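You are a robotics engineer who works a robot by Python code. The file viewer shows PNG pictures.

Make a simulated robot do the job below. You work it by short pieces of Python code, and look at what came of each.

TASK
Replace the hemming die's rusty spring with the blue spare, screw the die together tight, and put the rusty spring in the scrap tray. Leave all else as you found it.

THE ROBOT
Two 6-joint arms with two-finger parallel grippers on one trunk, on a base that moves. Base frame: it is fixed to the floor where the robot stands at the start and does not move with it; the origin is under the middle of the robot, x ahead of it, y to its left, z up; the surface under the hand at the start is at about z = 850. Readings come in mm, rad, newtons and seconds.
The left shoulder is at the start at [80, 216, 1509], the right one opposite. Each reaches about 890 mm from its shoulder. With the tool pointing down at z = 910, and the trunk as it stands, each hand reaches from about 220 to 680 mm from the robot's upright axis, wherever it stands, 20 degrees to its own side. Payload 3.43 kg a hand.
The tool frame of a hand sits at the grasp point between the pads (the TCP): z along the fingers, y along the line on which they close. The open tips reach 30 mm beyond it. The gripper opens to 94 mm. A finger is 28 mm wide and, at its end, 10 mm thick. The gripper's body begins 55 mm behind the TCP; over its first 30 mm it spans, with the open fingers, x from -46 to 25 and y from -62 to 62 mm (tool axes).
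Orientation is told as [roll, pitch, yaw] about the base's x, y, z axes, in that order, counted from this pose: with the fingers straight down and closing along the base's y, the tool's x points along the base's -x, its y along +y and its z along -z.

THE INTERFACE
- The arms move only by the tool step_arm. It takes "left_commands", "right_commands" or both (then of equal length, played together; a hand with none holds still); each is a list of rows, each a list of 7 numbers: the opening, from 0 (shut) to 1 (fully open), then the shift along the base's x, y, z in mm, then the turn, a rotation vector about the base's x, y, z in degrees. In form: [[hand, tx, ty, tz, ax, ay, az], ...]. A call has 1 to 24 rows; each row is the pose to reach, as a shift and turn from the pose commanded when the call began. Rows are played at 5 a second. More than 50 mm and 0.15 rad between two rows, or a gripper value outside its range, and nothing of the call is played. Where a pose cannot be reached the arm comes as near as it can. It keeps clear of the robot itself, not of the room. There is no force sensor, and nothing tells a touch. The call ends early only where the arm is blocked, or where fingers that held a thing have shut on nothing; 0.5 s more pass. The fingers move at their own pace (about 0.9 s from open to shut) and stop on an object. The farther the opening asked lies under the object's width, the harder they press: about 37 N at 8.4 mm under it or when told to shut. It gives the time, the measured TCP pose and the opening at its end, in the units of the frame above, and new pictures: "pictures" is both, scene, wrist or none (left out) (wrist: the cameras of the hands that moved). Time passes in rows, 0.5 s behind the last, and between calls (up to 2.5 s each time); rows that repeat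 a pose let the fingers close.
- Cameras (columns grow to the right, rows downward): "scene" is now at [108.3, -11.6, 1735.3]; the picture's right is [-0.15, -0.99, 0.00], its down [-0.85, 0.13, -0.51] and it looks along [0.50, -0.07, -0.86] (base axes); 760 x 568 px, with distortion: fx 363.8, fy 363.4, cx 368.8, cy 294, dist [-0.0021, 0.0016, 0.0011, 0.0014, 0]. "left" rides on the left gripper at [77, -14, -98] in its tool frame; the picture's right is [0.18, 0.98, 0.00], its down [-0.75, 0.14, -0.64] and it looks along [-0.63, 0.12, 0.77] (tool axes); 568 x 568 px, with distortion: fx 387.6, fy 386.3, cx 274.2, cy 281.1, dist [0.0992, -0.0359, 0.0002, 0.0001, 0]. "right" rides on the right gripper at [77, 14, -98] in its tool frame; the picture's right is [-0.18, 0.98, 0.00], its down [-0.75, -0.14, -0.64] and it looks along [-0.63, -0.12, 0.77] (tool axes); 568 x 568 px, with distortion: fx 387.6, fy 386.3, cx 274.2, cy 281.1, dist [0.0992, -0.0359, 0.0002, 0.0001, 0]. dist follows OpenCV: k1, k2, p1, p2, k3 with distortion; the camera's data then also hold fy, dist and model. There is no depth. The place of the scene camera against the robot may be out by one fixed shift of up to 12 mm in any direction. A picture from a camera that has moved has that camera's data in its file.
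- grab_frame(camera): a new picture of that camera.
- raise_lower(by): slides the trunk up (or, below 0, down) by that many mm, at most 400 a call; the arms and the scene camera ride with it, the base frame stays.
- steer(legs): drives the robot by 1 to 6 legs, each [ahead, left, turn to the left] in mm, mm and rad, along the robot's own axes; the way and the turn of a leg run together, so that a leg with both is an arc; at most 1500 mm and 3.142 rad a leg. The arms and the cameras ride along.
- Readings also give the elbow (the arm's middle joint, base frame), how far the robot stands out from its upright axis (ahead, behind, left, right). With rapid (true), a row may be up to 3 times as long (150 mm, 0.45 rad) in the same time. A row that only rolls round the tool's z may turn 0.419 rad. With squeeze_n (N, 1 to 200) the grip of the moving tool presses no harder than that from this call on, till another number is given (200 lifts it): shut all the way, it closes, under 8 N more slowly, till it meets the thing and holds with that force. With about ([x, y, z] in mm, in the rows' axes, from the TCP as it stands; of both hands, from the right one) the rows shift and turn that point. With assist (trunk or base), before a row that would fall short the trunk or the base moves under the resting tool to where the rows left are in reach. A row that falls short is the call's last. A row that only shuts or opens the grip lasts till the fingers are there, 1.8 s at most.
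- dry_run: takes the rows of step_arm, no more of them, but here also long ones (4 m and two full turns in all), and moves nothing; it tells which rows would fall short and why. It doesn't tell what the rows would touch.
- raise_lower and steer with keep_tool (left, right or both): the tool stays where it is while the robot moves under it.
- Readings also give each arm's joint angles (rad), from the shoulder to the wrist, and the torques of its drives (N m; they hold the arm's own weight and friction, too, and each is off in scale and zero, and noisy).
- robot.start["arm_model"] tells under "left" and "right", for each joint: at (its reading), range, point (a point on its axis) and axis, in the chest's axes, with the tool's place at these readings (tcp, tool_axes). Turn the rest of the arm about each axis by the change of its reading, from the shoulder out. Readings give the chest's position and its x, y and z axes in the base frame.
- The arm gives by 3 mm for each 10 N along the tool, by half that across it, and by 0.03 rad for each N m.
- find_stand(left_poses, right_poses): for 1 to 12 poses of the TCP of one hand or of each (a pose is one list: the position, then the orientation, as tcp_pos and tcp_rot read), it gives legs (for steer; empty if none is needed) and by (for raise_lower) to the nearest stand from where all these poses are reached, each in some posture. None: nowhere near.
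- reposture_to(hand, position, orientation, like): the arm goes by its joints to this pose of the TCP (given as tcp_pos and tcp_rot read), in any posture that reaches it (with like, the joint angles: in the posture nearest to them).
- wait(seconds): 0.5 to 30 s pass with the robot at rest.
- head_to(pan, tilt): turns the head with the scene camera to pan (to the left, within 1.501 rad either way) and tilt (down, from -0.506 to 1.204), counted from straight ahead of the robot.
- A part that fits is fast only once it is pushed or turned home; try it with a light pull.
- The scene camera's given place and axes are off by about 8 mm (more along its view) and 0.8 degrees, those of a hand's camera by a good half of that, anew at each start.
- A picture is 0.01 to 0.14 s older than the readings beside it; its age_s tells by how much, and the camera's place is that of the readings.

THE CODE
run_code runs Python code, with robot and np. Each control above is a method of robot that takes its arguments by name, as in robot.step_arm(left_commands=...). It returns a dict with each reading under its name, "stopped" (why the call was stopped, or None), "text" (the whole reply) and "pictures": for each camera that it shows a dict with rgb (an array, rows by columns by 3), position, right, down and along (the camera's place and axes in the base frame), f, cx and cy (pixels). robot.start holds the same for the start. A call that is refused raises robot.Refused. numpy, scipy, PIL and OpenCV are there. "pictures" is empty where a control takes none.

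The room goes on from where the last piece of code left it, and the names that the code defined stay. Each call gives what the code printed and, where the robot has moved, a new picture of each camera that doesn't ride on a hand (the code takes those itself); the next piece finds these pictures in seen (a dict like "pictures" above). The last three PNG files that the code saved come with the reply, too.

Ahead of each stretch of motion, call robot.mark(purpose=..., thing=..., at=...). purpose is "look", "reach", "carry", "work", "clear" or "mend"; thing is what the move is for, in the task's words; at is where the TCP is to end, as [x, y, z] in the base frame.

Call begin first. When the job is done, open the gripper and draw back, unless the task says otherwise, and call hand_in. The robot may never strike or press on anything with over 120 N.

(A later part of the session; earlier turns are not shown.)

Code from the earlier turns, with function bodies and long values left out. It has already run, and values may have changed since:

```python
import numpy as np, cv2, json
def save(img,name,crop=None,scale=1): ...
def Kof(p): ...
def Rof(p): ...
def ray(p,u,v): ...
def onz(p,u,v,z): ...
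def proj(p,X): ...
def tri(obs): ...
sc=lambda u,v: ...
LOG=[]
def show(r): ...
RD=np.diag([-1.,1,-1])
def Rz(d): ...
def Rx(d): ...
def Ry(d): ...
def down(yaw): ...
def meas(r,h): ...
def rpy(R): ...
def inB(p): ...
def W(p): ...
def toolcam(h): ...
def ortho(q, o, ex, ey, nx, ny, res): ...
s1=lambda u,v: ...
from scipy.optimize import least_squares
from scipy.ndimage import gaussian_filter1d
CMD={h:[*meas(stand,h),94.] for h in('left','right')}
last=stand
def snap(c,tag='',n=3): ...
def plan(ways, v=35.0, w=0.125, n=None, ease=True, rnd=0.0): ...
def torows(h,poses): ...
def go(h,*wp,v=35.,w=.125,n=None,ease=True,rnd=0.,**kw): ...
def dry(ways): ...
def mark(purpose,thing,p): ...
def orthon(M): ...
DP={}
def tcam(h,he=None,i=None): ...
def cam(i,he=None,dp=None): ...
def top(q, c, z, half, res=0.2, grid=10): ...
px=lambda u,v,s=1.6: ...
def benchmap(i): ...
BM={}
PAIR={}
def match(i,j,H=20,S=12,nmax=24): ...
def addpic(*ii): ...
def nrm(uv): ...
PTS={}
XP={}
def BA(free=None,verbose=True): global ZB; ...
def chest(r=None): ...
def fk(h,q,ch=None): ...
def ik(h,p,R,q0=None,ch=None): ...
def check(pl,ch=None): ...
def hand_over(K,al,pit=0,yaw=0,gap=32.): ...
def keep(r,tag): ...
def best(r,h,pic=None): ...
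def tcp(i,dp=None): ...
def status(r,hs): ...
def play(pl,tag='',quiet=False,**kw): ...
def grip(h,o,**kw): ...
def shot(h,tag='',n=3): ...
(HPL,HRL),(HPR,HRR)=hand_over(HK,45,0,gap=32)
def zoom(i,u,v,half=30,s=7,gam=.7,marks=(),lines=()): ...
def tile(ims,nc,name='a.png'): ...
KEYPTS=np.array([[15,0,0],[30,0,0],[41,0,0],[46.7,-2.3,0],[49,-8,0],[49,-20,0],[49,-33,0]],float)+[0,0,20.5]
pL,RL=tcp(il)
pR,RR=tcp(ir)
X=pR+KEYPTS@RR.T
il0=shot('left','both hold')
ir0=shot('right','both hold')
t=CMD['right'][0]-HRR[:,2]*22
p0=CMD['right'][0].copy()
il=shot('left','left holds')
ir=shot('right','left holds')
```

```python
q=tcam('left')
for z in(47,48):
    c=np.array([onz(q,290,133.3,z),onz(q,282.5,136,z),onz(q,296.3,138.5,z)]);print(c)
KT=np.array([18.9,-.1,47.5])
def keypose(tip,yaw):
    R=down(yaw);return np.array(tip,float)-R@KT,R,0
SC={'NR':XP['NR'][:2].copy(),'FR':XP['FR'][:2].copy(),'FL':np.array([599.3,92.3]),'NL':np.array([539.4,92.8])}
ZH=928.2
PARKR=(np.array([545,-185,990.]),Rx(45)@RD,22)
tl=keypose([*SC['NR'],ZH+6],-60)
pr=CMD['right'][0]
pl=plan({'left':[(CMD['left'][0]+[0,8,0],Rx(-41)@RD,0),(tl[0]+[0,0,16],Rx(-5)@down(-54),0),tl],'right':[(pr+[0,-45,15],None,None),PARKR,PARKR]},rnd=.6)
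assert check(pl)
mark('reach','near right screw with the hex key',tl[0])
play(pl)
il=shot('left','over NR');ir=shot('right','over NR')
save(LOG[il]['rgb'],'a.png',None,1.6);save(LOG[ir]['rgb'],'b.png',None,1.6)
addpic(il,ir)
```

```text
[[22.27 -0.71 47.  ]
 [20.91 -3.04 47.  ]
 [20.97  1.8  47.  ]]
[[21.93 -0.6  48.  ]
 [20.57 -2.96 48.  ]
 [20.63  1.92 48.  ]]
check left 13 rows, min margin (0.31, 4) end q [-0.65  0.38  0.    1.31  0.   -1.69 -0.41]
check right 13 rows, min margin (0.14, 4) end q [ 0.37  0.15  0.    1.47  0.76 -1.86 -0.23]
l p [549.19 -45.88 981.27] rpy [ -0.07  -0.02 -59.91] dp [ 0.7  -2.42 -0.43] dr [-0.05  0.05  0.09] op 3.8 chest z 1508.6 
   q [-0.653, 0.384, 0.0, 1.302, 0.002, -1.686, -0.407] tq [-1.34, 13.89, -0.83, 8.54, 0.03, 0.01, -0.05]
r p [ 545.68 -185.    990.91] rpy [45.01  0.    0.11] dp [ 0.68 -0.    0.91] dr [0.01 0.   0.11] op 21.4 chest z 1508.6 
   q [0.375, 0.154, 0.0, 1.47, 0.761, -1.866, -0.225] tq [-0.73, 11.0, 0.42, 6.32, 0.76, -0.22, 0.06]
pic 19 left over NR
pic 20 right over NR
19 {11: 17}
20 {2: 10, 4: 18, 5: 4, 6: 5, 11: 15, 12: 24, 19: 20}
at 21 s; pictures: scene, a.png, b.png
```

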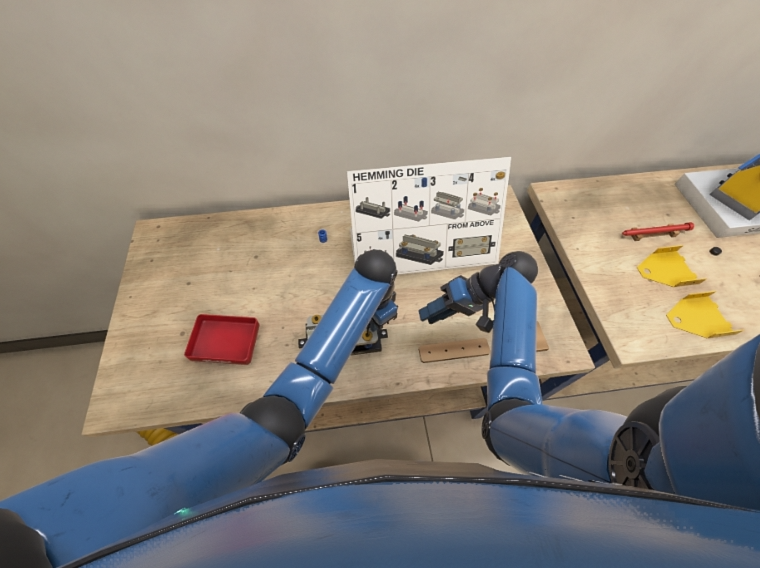

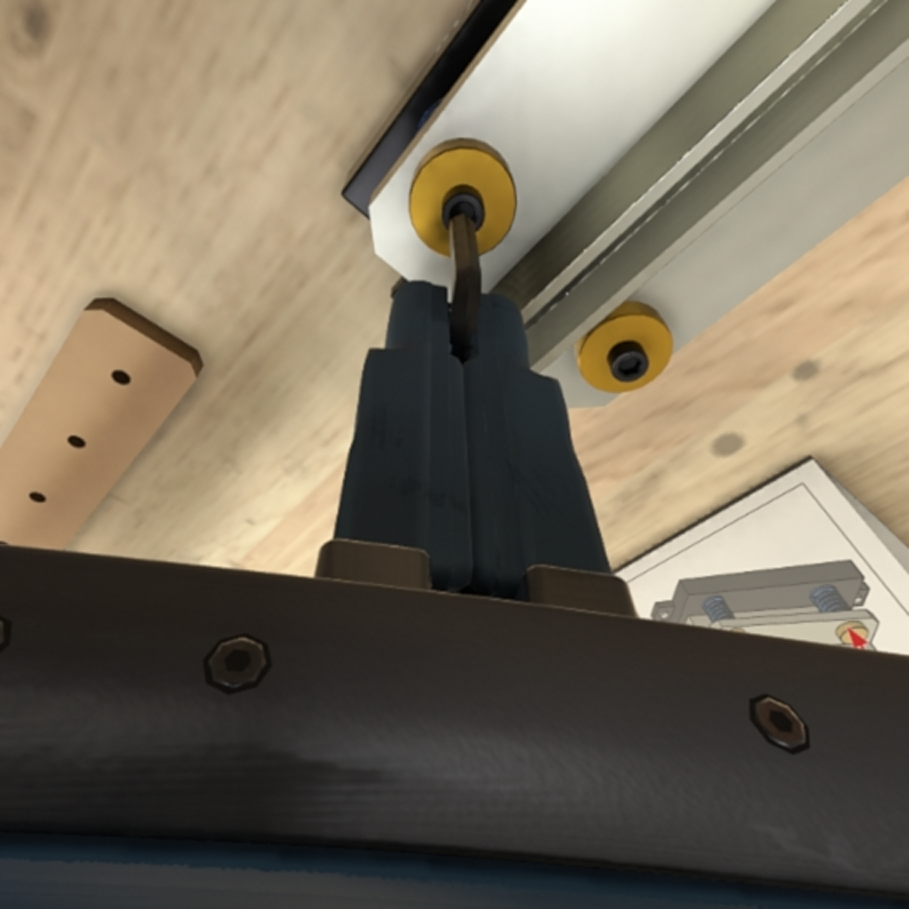

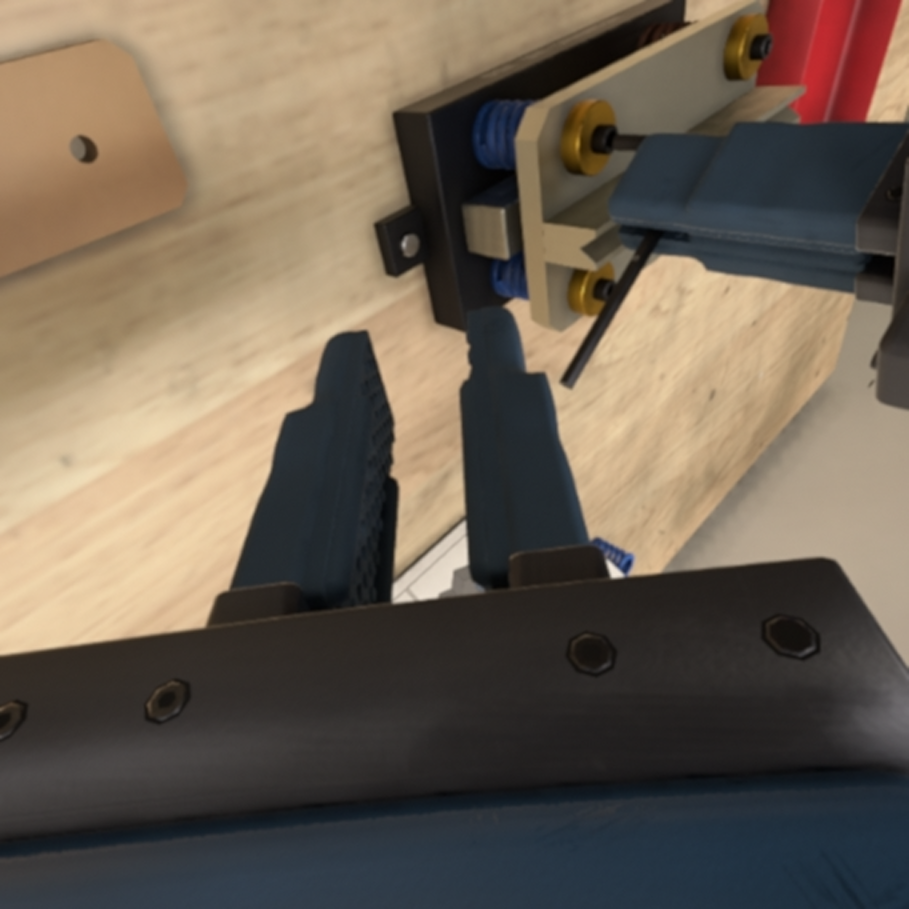

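```python
from scipy.ndimage import map_coordinates
def chan(i,kind):
    a=LOG[i]['rgb'].astype(float)
    return {'y':a[...,0]-a[...,2],'dark':-(a[...,0]+a[...,1])/2,'b':a[...,2]-a[...,0],'light':a.mean(2)}[kind]
def sil(q,c,r,z0,z1,n=72):
    th=np.linspace(0,2*np.pi,n,endpoint=False);e=np.c_[np.cos(th),np.sin(th)]
    far=((np.array(c[:2])+r*e-q['position'][:2])*e).sum(1)>0
    return th,e,far
def fitcyl(ii,c,r,z0,z1,kind,free='xy',srch=4,thr=6,cams=None,sel=None):
    # silhouette of an upright cylinder whose channel is high inside; z1 is the end nearer the camera
    ii=[ii] if np.isscalar(ii) else ii;par=dict(x=c[0],y=c[1],r=r,b=z0,t=z1,h=0.);cams=cams or [cam(i) for i in ii];chs=[chan(i,kind) for i in ii]
    def pts(q,p,e,far): return proj(q,np.c_[np.array([p['x'],p['y']])+p['r']*e,np.where(far,p['t'],p['b'])+p['h']])
    for sr in(srch,max(2,srch/2),1.5):
        obs=[]
        for q,ch in zip(cams,chs):
            th,e,far=sil(q,[par['x'],par['y']],par['r'],z0,z1);U=pts(q,par,e,far)
            T=pts(q,par,np.c_[np.cos(th+.01),np.sin(th+.01)],far)-U;N=np.c_[T[:,1],-T[:,0]];N/=np.linalg.norm(N,axis=1)[:,None];N*=np.sign(((U-U.mean(0))*N).sum(1))[:,None]
            s=np.arange(-sr-.5,sr+.51,.1);G=U[:,None]+s[None,:,None]*N[:,None]
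            pr=map_coordinates(ch,[G[...,1],G[...,0]],order=3,mode='nearest');g=-gaussian_filter1d(pr,5,axis=1,order=1,mode='nearest')*10
            k=g.argmax(1);gm=g.max(1);ok=(k>3)&(k<len(s)-4)&(gm>max(thr,.35*np.percentile(gm,85)))&(U.min(1)>3)&(U.max(1)<564)
            if sel is not None: ok&=sel(e,far)
            obs.append((q,e[ok],far[ok],(U+s[k][:,None]*N)[ok],N[ok]))
        def f(x):
            p={**par,**dict(zip(free,x))};return np.concatenate([((pts(q,p,e,far)-E)*N).sum(1) for q,e,far,E,N in obs if len(e)])
        so=least_squares(f,[par[k] for k in free],loss='cauchy',f_scale=.3 if sr<3 else 1);par.update(zip(free,so.x))
    par={k:round(float(v),2) for k,v in par.items()};par['n']=len(so.fun);par['med']=round(float(np.median(abs(so.fun))),2)
    fitcyl.edges=[o[3] for o in obs]
    return par
def circ(c,r,z,n=48):
    th=np.linspace(0,2*np.pi,n,endpoint=False);return np.c_[c[0]+r*np.cos(th),c[1]+r*np.sin(th),np.full(n,z)]
BA(verbose=False)
ims=[]
for n,ii in(('NR',[11,12,19,20]),('FR',[2,11,12,19]),('FL',[4]),('NL',[20])):
    if len(ii)>1:
        print(n,'washer',fitcyl(ii,SC[n],13,915.5,922,'y','xyrbt'));print(n,'head',fitcyl(ii,SC[n],5,922,927.8,'dark','xyrbt',2.5))
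    for i in ii:
        print('  ',i,fitcyl(i,SC[n],13,915.5,922,'y','xyr'));e=fitcyl.edges
        print('  ',i,fitcyl(i,SC[n],5,922,927.8,'dark','xyr',2.5));ims.append(zoom(i,*proj(cam(i),[*SC[n],922])[0],42,4,lines=e+fitcyl.edges))
tile(ims,4)
HEX=np.array([[2.887*np.cos(a),2.887*np.sin(a),0] for a in np.radians(np.arange(0,360,60))])
p,R=tcp(19);print('tip',p+R@KT,DP[19])
tile([zoom(19,289,130,25,12,marks=proj(tcam('left'),KT+HEX)),zoom(20,385,88,25,12,gam=.5,marks=proj(cam(20),p+(KT+HEX)@R.T))],2,'b.png')
```

```text
bench px rms 0.08822592105574313 736
HE {'left': array([ 67.35, -14.76, -88.78,   0.11,   0.15,  -0.24]), 'right': array([ 78.67,  16.75, -96.93,   0.  ,   0.16,   0.21])} ZB 848.9755156668383 [13.39 28.75] 
sd [0.25 0.26 0.52 0.08 0.08 0.07 0.26 0.23 0.5  0.06 0.06 0.06 0.52 0.11 0.46]
NR washer {'x': 538.77, 'y': -27.41, 'r': 12.12, 'b': 915.49, 't': 922.99, 'h': 0.0, 'n': 245, 'med': 0.21}
NR head {'x': 538.86, 'y': -27.34, 'r': 4.8, 'b': 923.22, 't': 928.55, 'h': 0.0, 'n': 265, 'med': 0.2}
   11 {'x': 538.83, 'y': -27.44, 'r': 12.39, 'b': 915.5, 't': 922.0, 'h': 0.0, 'n': 64, 'med': 0.19}
   11 {'x': 539.09, 'y': -27.6, 'r': 4.81, 'b': 922.0, 't': 927.8, 'h': 0.0, 'n': 72, 'med': 0.08}
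   12 {'x': 538.96, 'y': -26.99, 'r': 12.42, 'b': 915.5, 't': 922.0, 'h': 0.0, 'n': 72, 'med': 0.2}
   12 {'x': 539.13, 'y': -26.62, 'r': 4.75, 'b': 922.0, 't': 927.8, 'h': 0.0, 'n': 72, 'med': 0.09}
   19 {'x': 539.35, 'y': -28.16, 'r': 11.9, 'b': 915.5, 't': 922.0, 'h': 0.0, 'n': 54, 'med': 0.32}
   19 {'x': 539.05, 'y': -27.68, 'r': 4.81, 'b': 922.0, 't': 927.8, 'h': 0.0, 'n': 57, 'med': 0.1}
   20 {'x': 539.11, 'y': -27.08, 'r': 12.42, 'b': 915.5, 't': 922.0, 'h': 0.0, 'n': 54, 'med': 0.21}
   20 {'x': 539.37, 'y': -26.13, 'r': 4.5, 'b': 922.0, 't': 927.8, 'h': 0.0, 'n': 61, 'med': 0.1}
FR washer {'x': 598.68, 'y': -27.7, 'r': 12.16, 'b': 915.91, 't': 922.85, 'h': 0.0, 'n': 219, 'med': 0.2}
FR head {'x': 598.7, 'y': -27.71, 'r': 4.72, 'b': 923.3, 't': 928.75, 'h': 0.0, 'n': 272, 'med': 0.11}
   2 {'x': 599.07, 'y': -27.42, 'r': 12.37, 'b': 915.5, 't': 922.0, 'h': 0.0, 'n': 47, 'med': 0.11}
   2 {'x': 599.09, 'y': -27.1, 'r': 4.67, 'b': 922.0, 't': 927.8, 'h': 0.0, 'n': 57, 'med': 0.09}
   11 {'x': 599.0, 'y': -27.85, 'r': 12.38, 'b': 915.5, 't': 922.0, 'h': 0.0, 'n': 51, 'med': 0.2}
   11 {'x': 599.36, 'y': -27.96, 'r': 4.74, 'b': 922.0, 't': 927.8, 'h': 0.0, 'n': 72, 'med': 0.09}
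   12 {'x': 598.95, 'y': -27.35, 'r': 12.24, 'b': 915.5, 't': 922.0, 'h': 0.0, 'n': 65, 'med': 0.2}
   12 {'x': 599.34, 'y': -27.02, 'r': 4.58, 'b': 922.0, 't': 927.8, 'h': 0.0, 'n': 72, 'med': 0.09}
   19 {'x': 599.01, 'y': -27.92, 'r': 12.37, 'b': 915.5, 't': 922.0, 'h': 0.0, 'n': 53, 'med': 0.12}
   19 {'x': 599.36, 'y': -28.06, 'r': 4.74, 'b': 922.0, 't': 927.8, 'h': 0.0, 'n': 72, 'med': 0.1}
   4 {'x': 599.51, 'y': 92.44, 'r': 12.35, 'b': 915.5, 't': 922.0, 'h': 0.0, 'n': 55, 'med': 0.1}
   4 {'x': 599.56, 'y': 92.39, 'r': 4.77, 'b': 922.0, 't': 927.8, 'h': 0.0, 'n': 72, 'med': 0.09}
   20 {'x': 539.68, 'y': 92.84, 'r': 12.15, 'b': 915.5, 't': 922.0, 'h': 0.0, 'n': 41, 'med': 0.19}
   20 {'x': 539.69, 'y': 93.94, 'r': 3.86, 'b': 922.0, 't': 927.8, 'h': 0.0, 'n': 71, 'med': 0.2}
tip [539.6  -28.29 933.68] [ 0.16  0.67  0.46 -0.07 -0.01  0.03]
at 21 s; pictures: a.png, b.png
```

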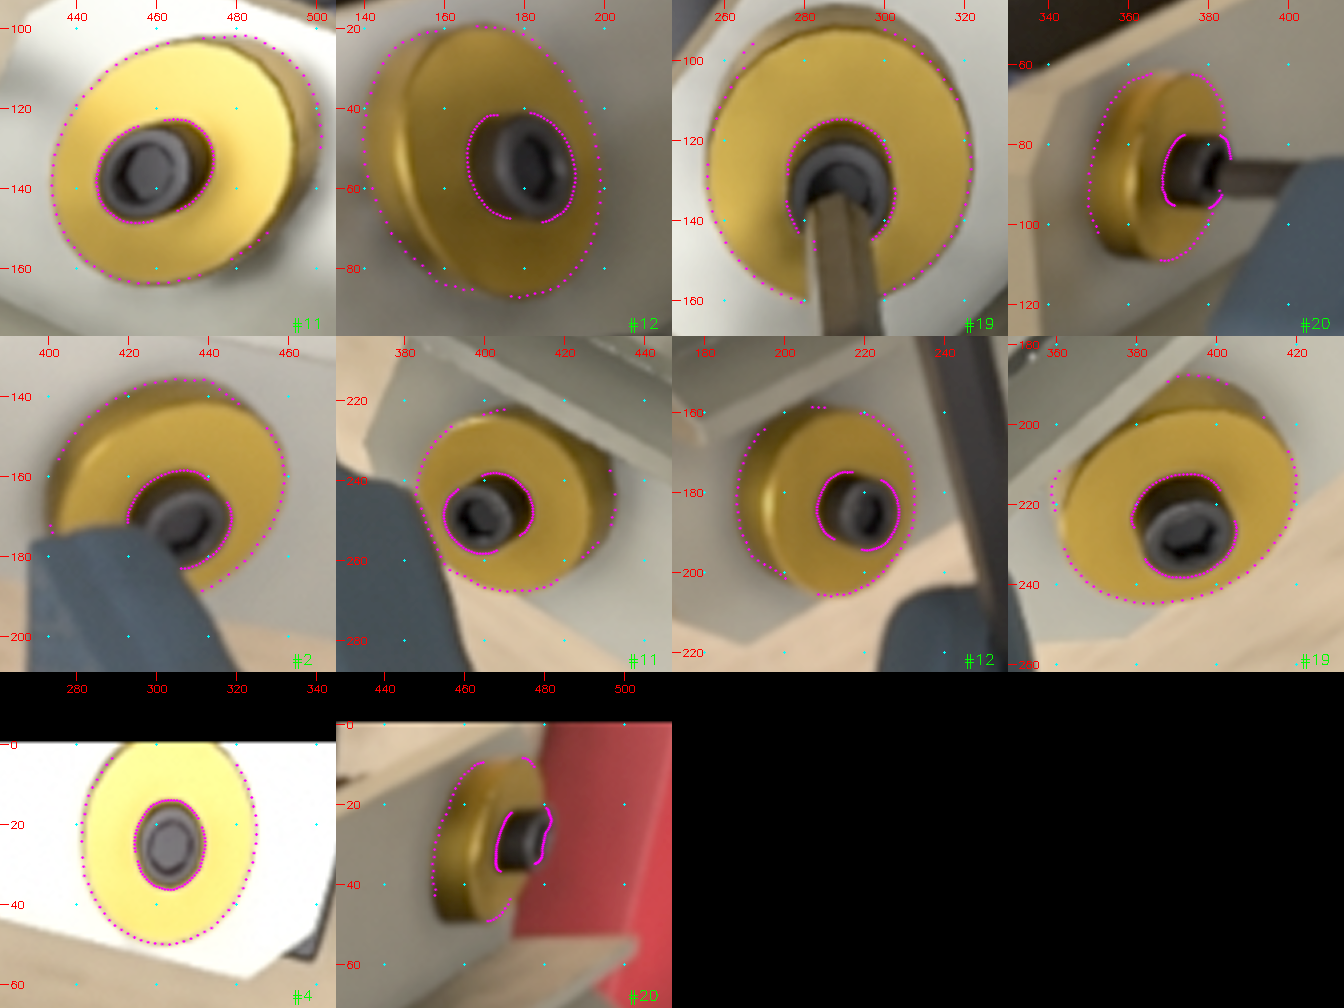

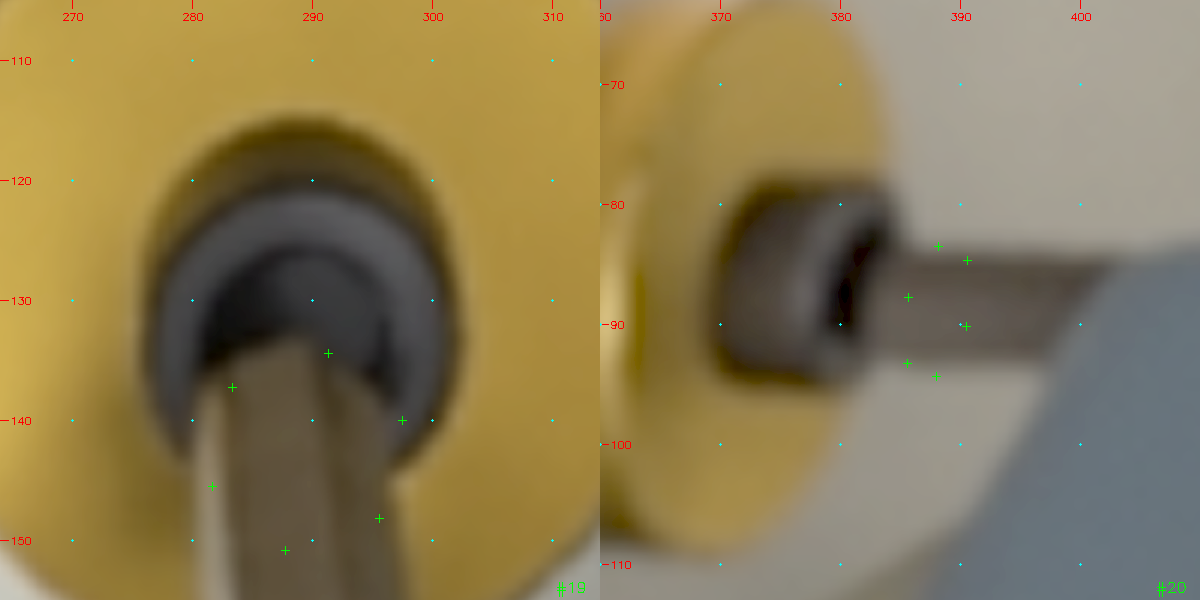

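```python
q=tcam('left');z=48.4
c=np.array([onz(q,290,133.3,z),onz(q,282.5,136,z),onz(q,296.3,138.5,z)])-HEX[[0,5,1]];print(c)
KT=c.mean(0)
SC={'NR':np.array([538.85,-27.35]),'FR':np.array([598.7,-27.7]),'FL':np.array([599.45,92.3]),'NL':np.array([539.55,92.65])}
ZH=928.7;ZW=923.2;ZP=915.6
def reg(*ii):
    for i in ii:
        BM[i]=benchmap(i);tot=0
        for j in KEYF:
            if j!=i:
                m=match(i,j,nmax=14)
                if len(m)>=3: PAIR[(i,j)]=m;tot+=len(m)
        if tot>8: BA([i],False)
        else: print('no bench match',i)
        if i not in KEYF:
            del BM[i]
            for k in [k for k in PAIR if k[0]==i]: del PAIR[k]
KEYF=list(BM)
def keyoff(n,h=0.,tag=''):
    i=shot('left','key '+n+tag);reg(i)
    q=cam(i);p,R=tcp(i);tip=p+R@KT;xd=R[:2,0]
    f=fitcyl(i,SC[n],4.8,ZW+h,ZH+h,'dark','xyr',3,sel=lambda e,far:e@xd>-.55)
    d=tip-[f['x'],f['y'],ZH+h]
    print(n,'tip-head',d,'head-map',np.array([f['x'],f['y']])-SC[n],'r',f['r'],'err to cmd',p-CMD['left'][0],'rpy',rpy(R))
    return i,d
def nudge(h,d,**kw): return go(h,(CMD[h][0]+np.array(d,float),None,None),**kw)
i,d=keyoff('NR')
nudge('left',np.array([0,0,.8])-d,n=2)
i,d=keyoff('NR');ir=shot('right')
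tile([zoom(i,289,135,25,12),zoom(ir,385,88,25,12,gam=.5)],2,'b.png')
```

```text
[[18.87 -0.54 48.4 ]
 [18.94 -0.4  48.4 ]
 [19.   -0.5  48.4 ]]
pic 21 left key NR
bench px rms 0.09798774482003564 84
NR tip-head [ 0.45 -1.01  4.12] head-map [-0.1 -0.1] r 4.8 err to cmd [ 0.64 -1.06 -0.45] rpy [ -0.05  -0.08 -59.86]
l p [547.51 -44.1  977.82] rpy [ -0.14  -0.02 -59.87] dp [-0.52 -1.66 -0.56] dr [-0.09  0.11  0.13] op 3.8 chest z 1508.6 
   q [-0.651, 0.38, 0.0, 1.297, 0.002, -1.677, -0.407] tq [-1.02, 14.72, -0.67, 8.69, 0.13, -0.04, -0.12]
pic 22 left key NR
bench px rms 0.0861644558814286 82
NR tip-head [-0.66 -0.4   0.53] head-map [-0.01 -0.02] r 4.81 err to cmd [ 0.16 -1.34 -0.72] rpy [ -0.17  -0.07 -59.88]
pic 23 right
at 21 s; pictures: scene, b.png
```

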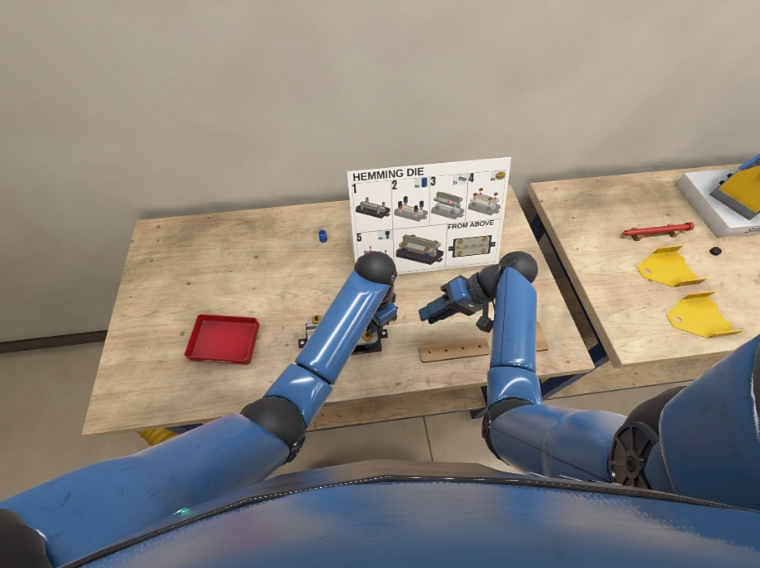

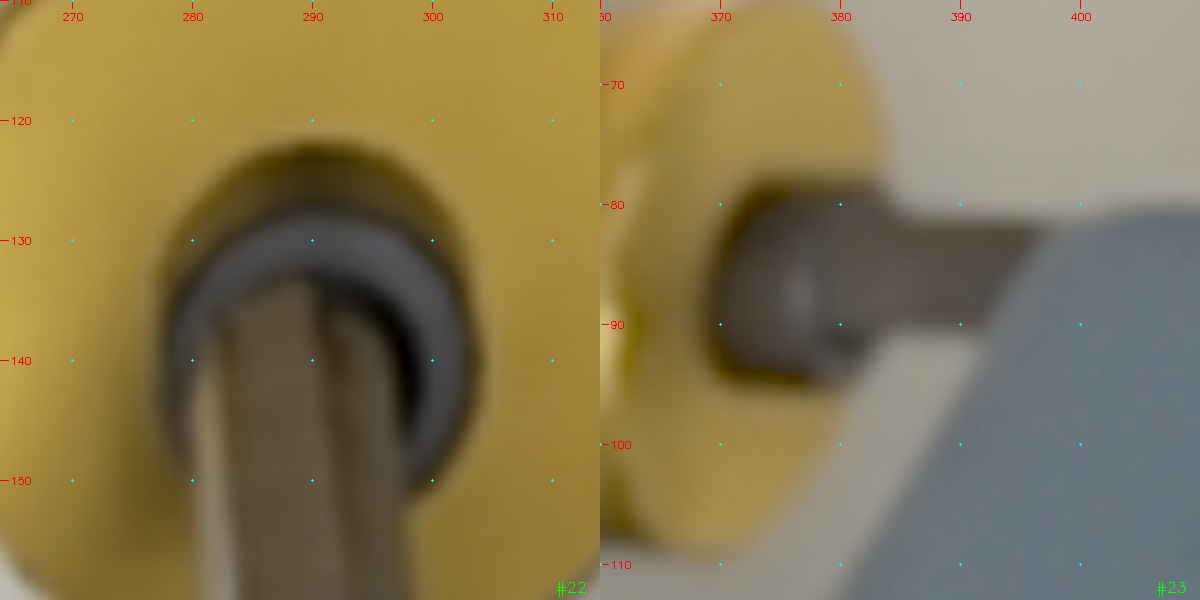

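```python
p0=CMD['left'][0].copy();R=CMD['left'][1]
mark('work','near right screw with the hex key',p0+[.6,.4,-4])
play({'left':[(p0+[.6,.4,0],R,0),(p0+[.6,.4,-.7],R,0),(p0+[.6,.4,-2],R,0)]})
i,d=keyoff('NR');ir=shot('right')
tile([zoom(i,289,135,25,12),zoom(ir,385,88,25,12,gam=.5)],2,'b.png')
```

```text
l p [548.82 -43.47 976.01] rpy [ -0.16  -0.02 -59.85] dp [ 0.19 -1.42 -0.36] dr [-0.1   0.13  0.15] op 3.8 chest z 1508.6 
   q [-0.649, 0.382, 0.0, 1.292, 0.003, -1.674, -0.408] tq [-1.28, 14.08, -0.67, 8.38, 0.0, 0.07, -0.05]
pic 24 left key NR
bench px rms 0.08486053973414096 84
NR tip-head [ 0.4   0.34 -0.75] head-map [-0.19 -0.08] r 4.78 err to cmd [ 0.41 -1.01  0.01] rpy [ -0.15  -0.12 -59.84]
pic 25 right
at 22 s; pictures: scene, b.png
```

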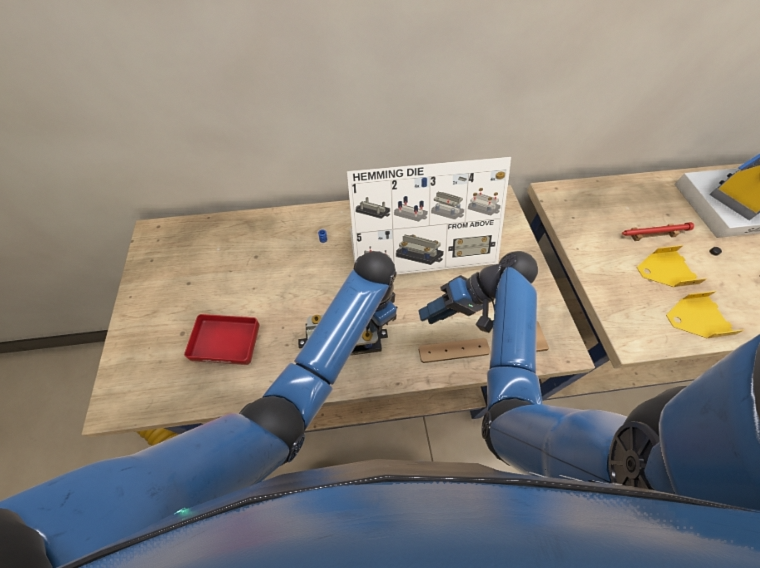

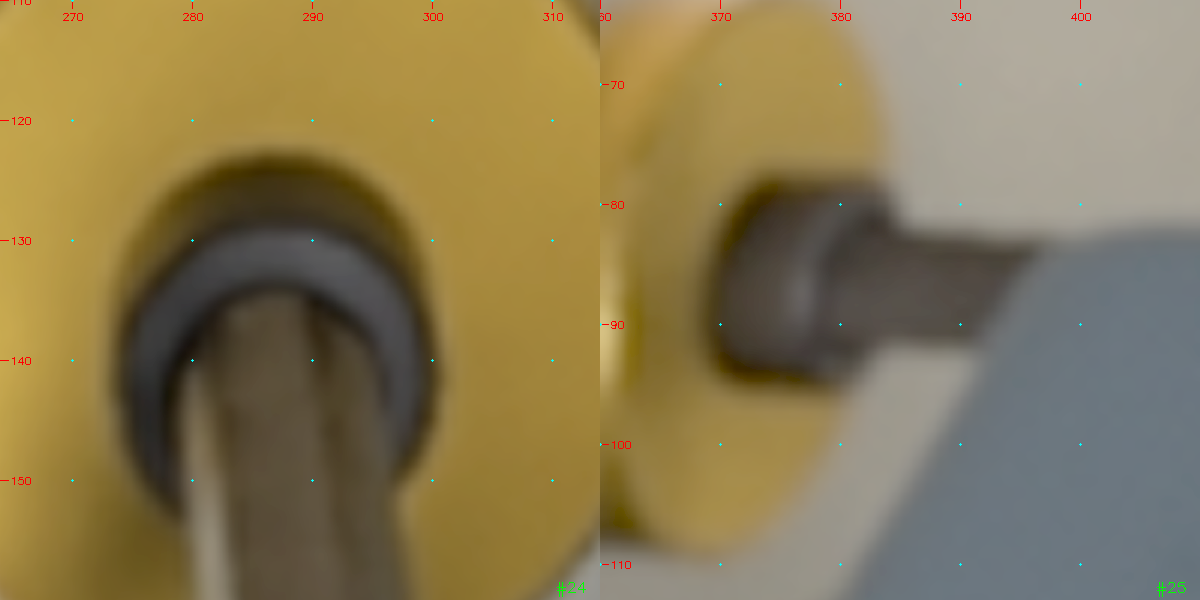

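```python
nudge('left',[-.3,-.25,-3.3],n=2)
i,d=keyoff('NR');ir=shot('right')
tile([zoom(i,289,150,40,8),zoom(ir,385,88,40,8,gam=.5)],2,'b.png')
```

```text
l p [548.76 -44.15 974.71] rpy [ -0.16   0.05 -59.85] dp [ 0.42 -1.86  1.64] dr [-0.03  0.16  0.15] op 3.8 chest z 1508.2 
   q [-0.649, 0.384, 0.0, 1.281, 0.002, -1.667, -0.408] tq [-1.31, 13.19, -0.69, 7.2, 0.01, 0.19, -0.06]
pic 26 left key NR
bench px rms 0.08231020835856337 84
NR tip-head [ 0.4   0.47 -2.77] head-map [-0.04 -0.15] r 4.81 err to cmd [ 0.92 -0.79  1.25] rpy [ -0.15  -0.01 -59.83]
pic 27 right
at 23 s; pictures: scene, b.png
```

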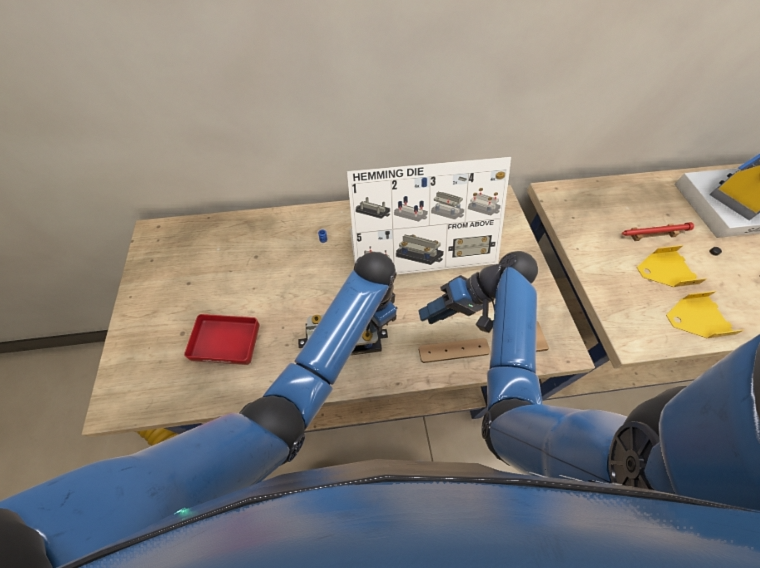

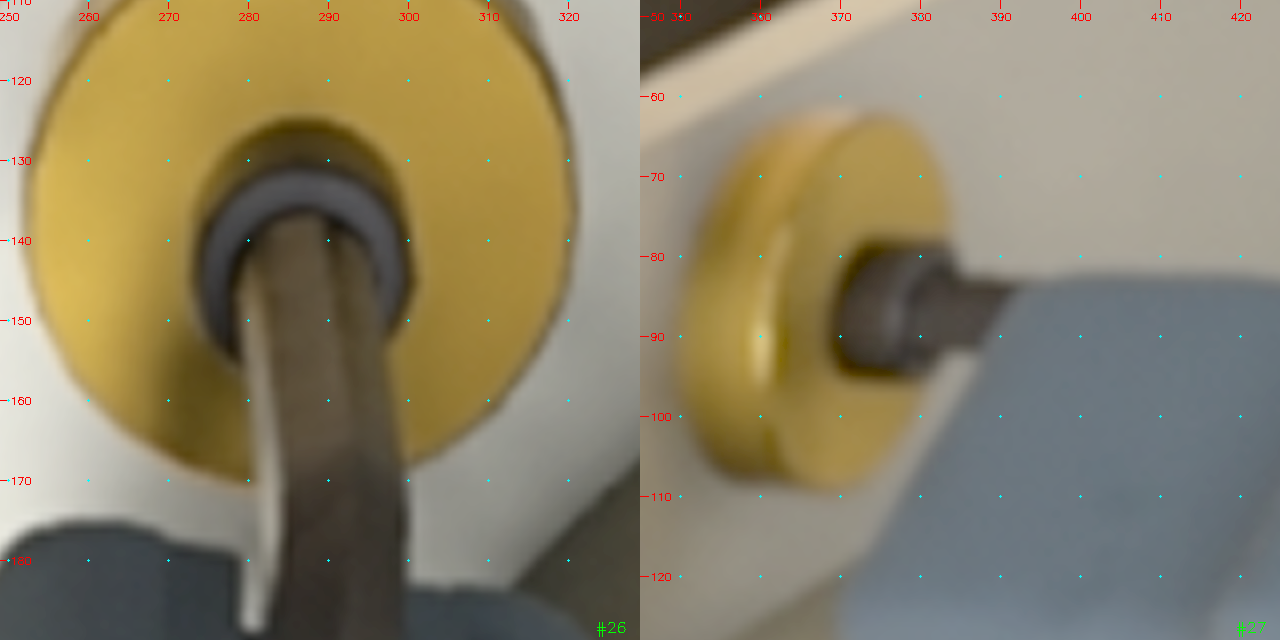

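```python
def arc(h,deg,dz=0.,about=np.zeros(3),step=7.,dxy=(0,0),o=None,start=None):
    p0,R0_,o0=start or CMD[h];c=p0+R0_@about;n=max(1,int(np.ceil(abs(deg)/step-1e-6)));out=[]
    for s in np.arange(1,n+1)/n:
        R=Rz(deg*s)@R0_;out.append((c+np.r_[dxy,dz]*s-R@about,R,o0 if o is None else o))
    return out
def kturn(deg,dz=0.,step=7.,dxy=(0,0),**kw): return play({'left':arc('left',deg,dz,KT,step,dxy)},**kw)
mark('work','loosen the near right screw with the hex key',arc('left',120,0,KT)[-1][0])
kturn(18,step=6)
i,d=keyoff('NR');ir=shot('right')
tile([zoom(i,289,150,40,8),zoom(ir,385,88,40,8,gam=.5)],2,'b.png')
```

```text
l p [553.59 -40.32 973.2 ] rpy [  0.11   0.18 -42.16] dp [ 0.75 -1.87  0.12] dr [ 0.21  0.06 -0.16] op 3.8 chest z 1508.1 
   q [-0.639, 0.389, 0.0, 1.274, -0.002, -1.665, -0.11] tq [-1.91, 13.01, -0.76, 7.1, 0.36, -0.13, 0.03]
pic 28 left key NR
bench px rms 0.1641174664380372 138
NR tip-head [ 0.23  0.27 -3.11] head-map [-0.2  -0.05] r 4.78 err to cmd [ 0.4  -1.02  0.92] rpy [ -0.14  -0.01 -42.49]
pic 29 right
at 24 s; pictures: scene, b.png
```

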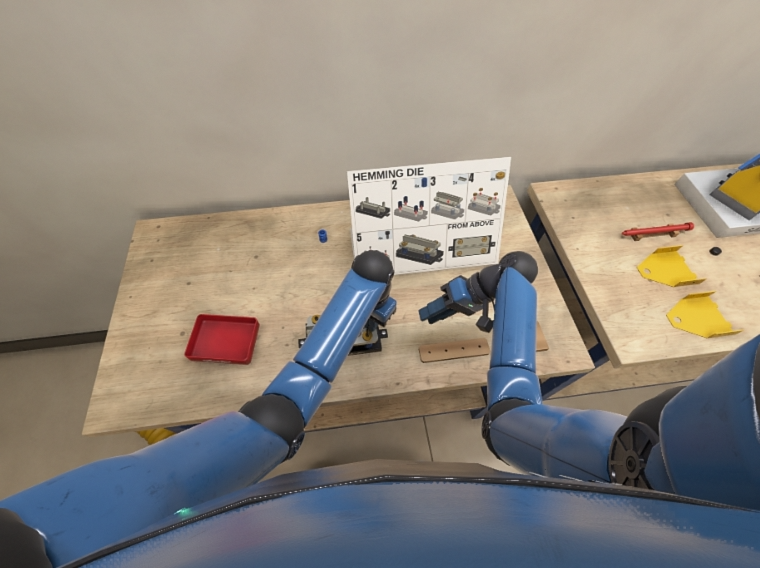

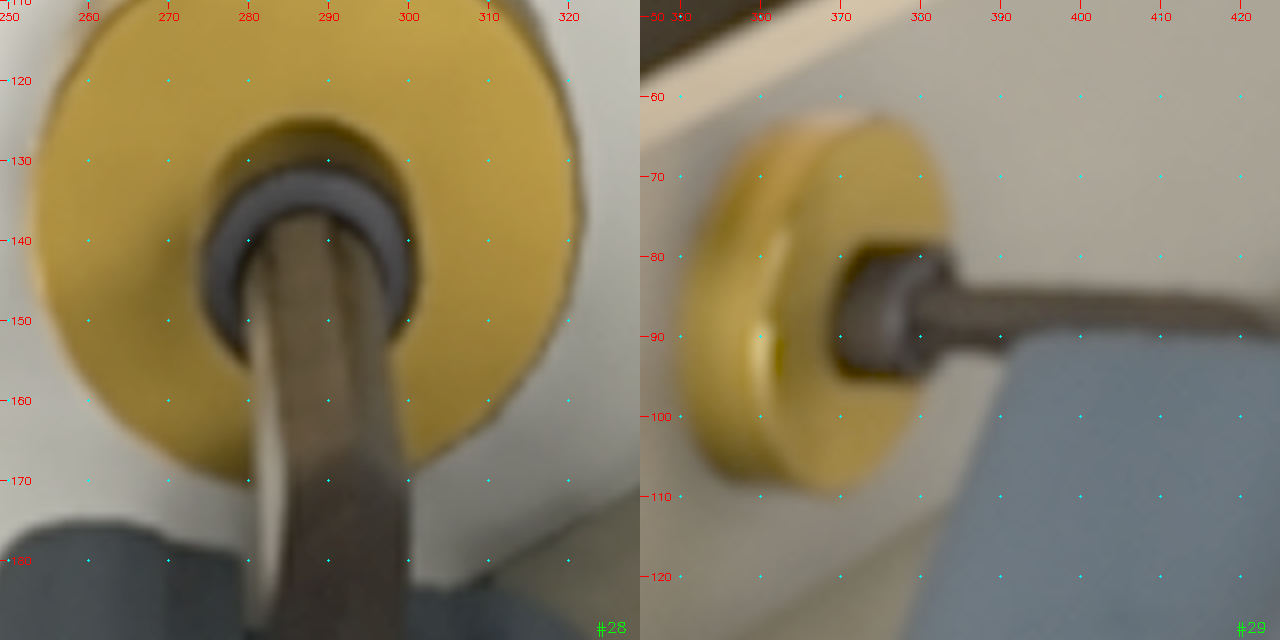

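```python
kturn(24,step=6)
i,d=keyoff('NR');ir=shot('right')
tile([zoom(i,289,150,40,8),zoom(ir,385,88,40,8,gam=.5)],2,'b.png')
```

```text
l p [555.83 -32.79 974.39] rpy [  0.32   0.   -18.05] dp [-0.78 -1.25  1.32] dr [ 0.31 -0.1  -0.05] op 3.8 chest z 1507.9 
   q [-0.627, 0.384, 0.0, 1.281, -0.005, -1.667, 0.298] tq [-2.56, 14.98, -0.83, 8.15, 0.49, 0.29, 0.02]
pic 30 left key NR
bench px rms 0.1250754684976566 160
NR tip-head [-0.08  0.28 -2.75] head-map [-0.06 -0.2 ] r 4.83 err to cmd [ 0.07 -1.43  1.31] rpy [  0.25  -0.11 -18.4 ]
pic 31 right
at 25 s; pictures: scene, b.png
```

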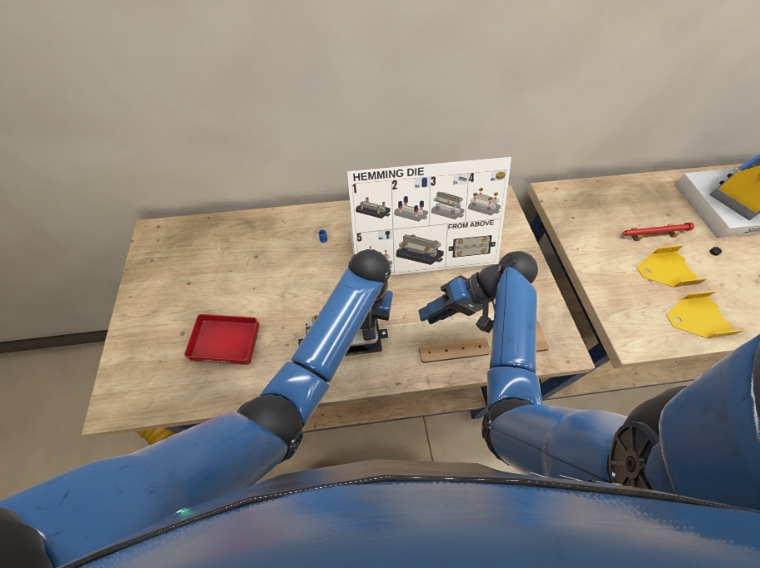

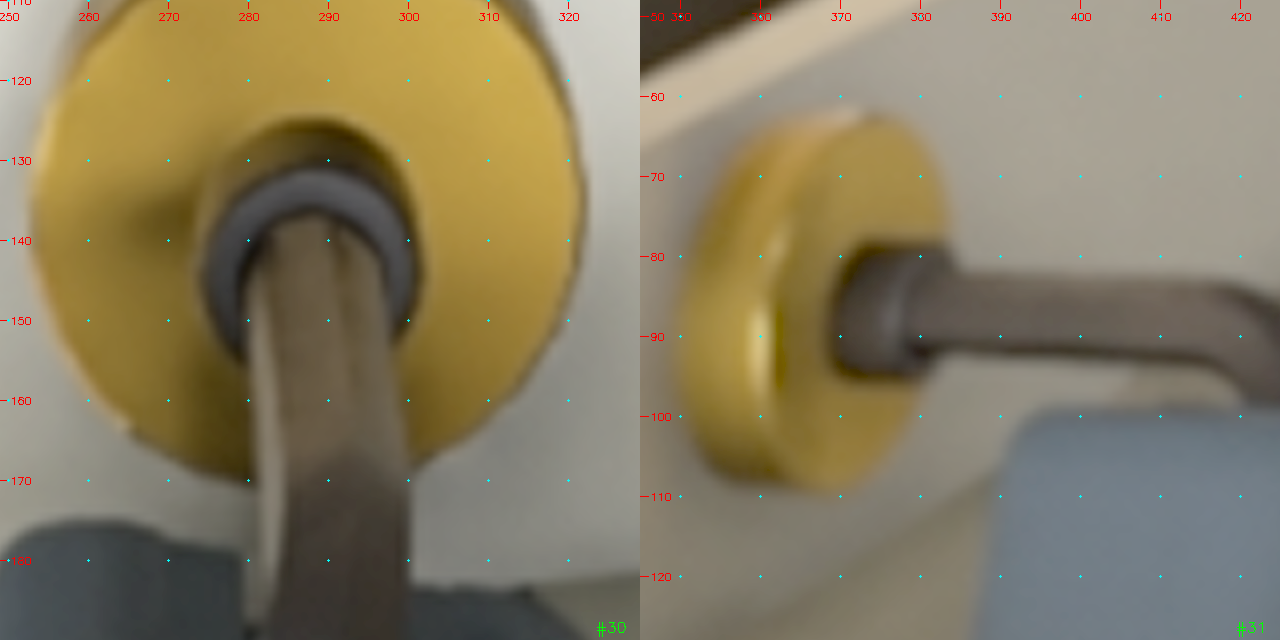

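```python
kturn(138,dz=.6,step=8.2)
i,d=keyoff('NR');ir=shot('right')
tile([zoom(i,289,150,40,8),zoom(ir,385,88,40,8,gam=.5),zoom(27,380,88,20,16,gam=.5),zoom(ir,380,88,20,16,gam=.5)],2,'b.png')
```

```text
l p [526.57 -11.17 974.59] rpy [ -0.03  -0.12 120.15] dp [-1.99 -1.2   0.91] dr [0.12 0.03 0.15] op 3.8 chest z 1508.2 
   q [-0.62, 0.274, 0.0, 1.443, -0.002, -1.719, 2.705] tq [-2.33, 12.05, -0.96, 7.72, 0.31, 0.44, -0.04]
pic 32 left key NR
bench px rms 0.20425086376075044 18
NR tip-head [ 0.1  -0.11 -2.86] head-map [-0.68  0.22] r 4.85 err to cmd [-0.23 -1.28  0.61] rpy [ -0.11  -0.15 120.12]
pic 33 right
at 29 s; pictures: scene, b.png
```

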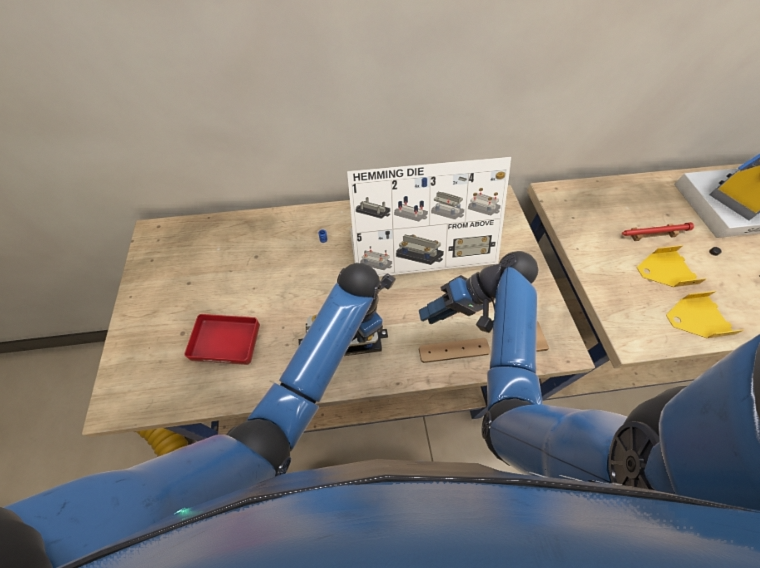

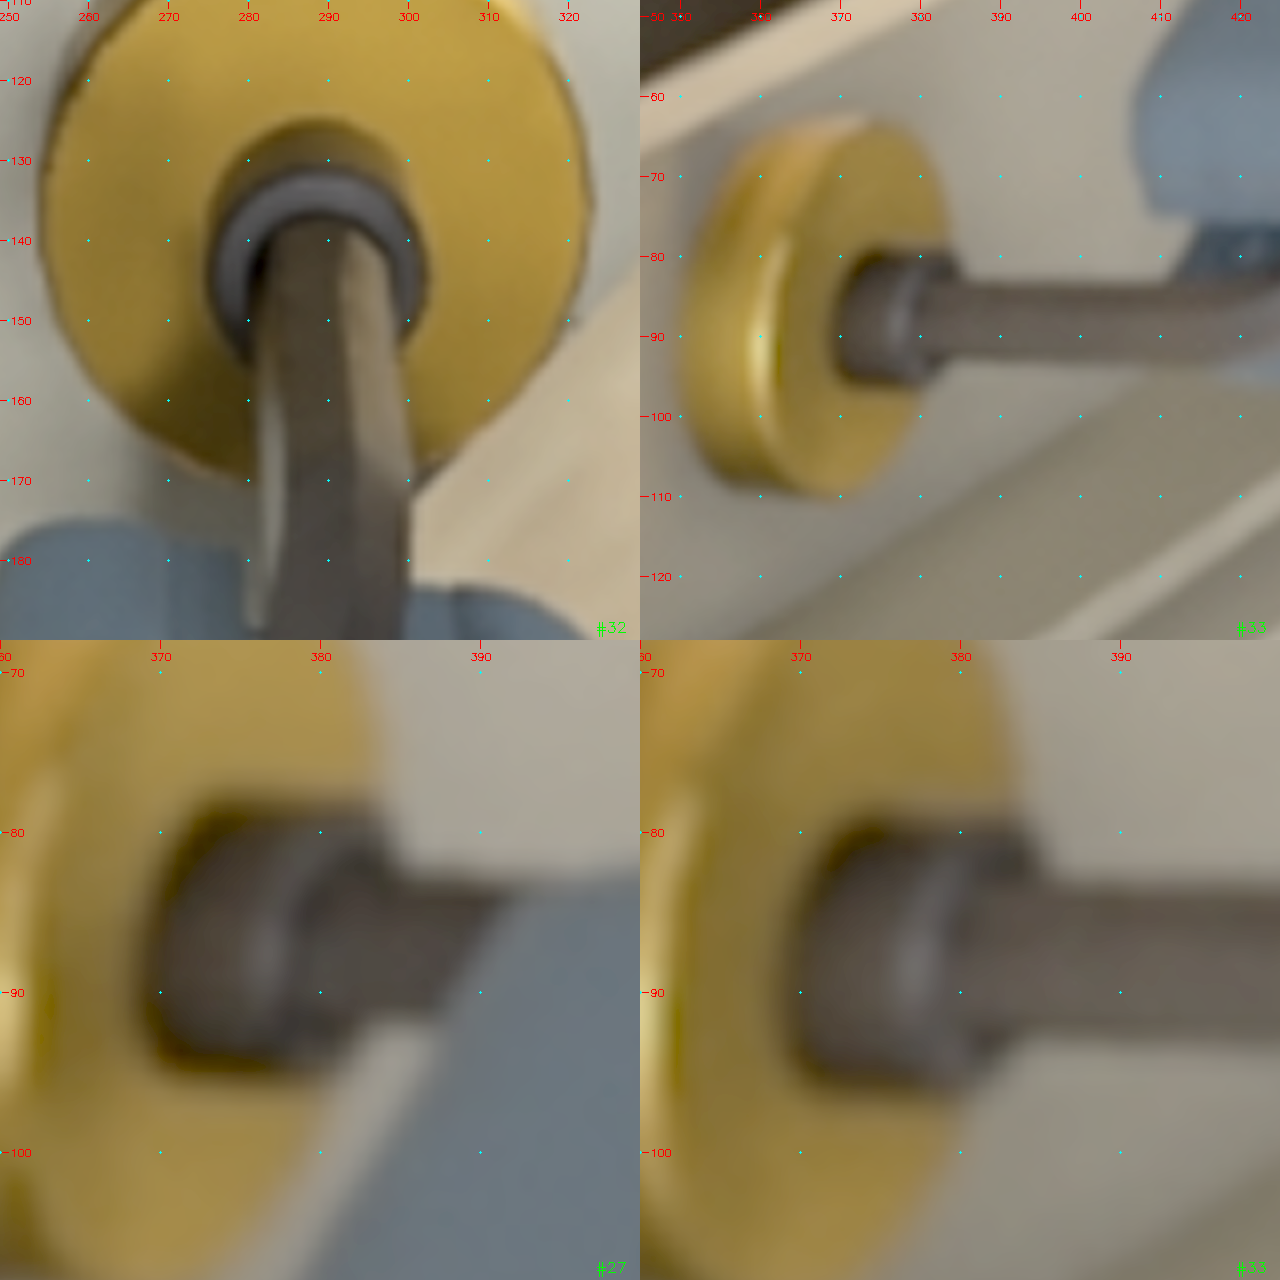

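```python
CMD['left'][0]=CMD['left'][0]+[.2,-1.2,-.55]
def sm(x): x=np.clip(x,0,1);return x*x*(3-2*x)
def keytip(): return CMD['left'][0]+CMD['left'][1]@KT
def keyhop(tip,yaw0,yaw1,zc,n=None):
    # lift, travel while turning back, come down
    a=keytip();tip=np.array(tip,float);out=[keypose([a[0],a[1],a[2]+5],yaw0),keypose([a[0],a[1],max(zc-2,a[2]+6)],yaw0)]
    n=n or max(3,int(np.ceil(abs(yaw1-yaw0)/21))+1,int(np.linalg.norm(tip-a)/28)+2)
    w=np.ones(n);w[0]=w[-1]=.55
    for s in np.cumsum(w)/w.sum(): out.append(keypose([*(a+(tip-a)*s)[:2],zc],yaw0+(yaw1-yaw0)*s))
    out+=[keypose([*tip[:2],tip[2]+(zc-tip[2])*f],yaw1) for f in(.4,.1,0)]
    return {'left':out}
pl=keyhop([*SC['FR'],ZH+1.6],120,0,946);assert check(pl)
mark('reach','far right screw with the hex key',pl['left'][-1][0])
play(pl,rapid=True)
i,d=keyoff('FR');ir=shot('right')
q=cam(i)
tile([zoom(i,289,135,25,12),zoom(ir,380,88,25,12,gam=.5)],2,'b.png');save(LOG[i]['rgb'],'a.png',None,1.5)
```

```text
check left 12 rows, min margin (0.24, 4) end q [-0.55  0.55  0.    1.03  0.   -1.58  0.53]
l p [616.81 -28.49 978.32] rpy [0.06 0.11 0.09] dp [-0.82 -1.27 -0.38] dr [0.06 0.11 0.09] op 3.8 chest z 1508.2 
   q [-0.552, 0.543, 0.0, 1.042, 0.0, -1.587, 0.541] tq [-1.66, 16.17, -0.91, 8.68, 0.02, -0.08, -0.03]
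pic 34 left key FR
bench px rms 0.07188000035122317 100
FR tip-head [-1.05 -0.9   2.83] head-map [ 0.   -0.11] r 4.79 err to cmd [-0.97 -1.01  1.19] rpy [0.05 0.1  0.14]
pic 35 right
at 32 s; pictures: scene, b.png, a.png
```

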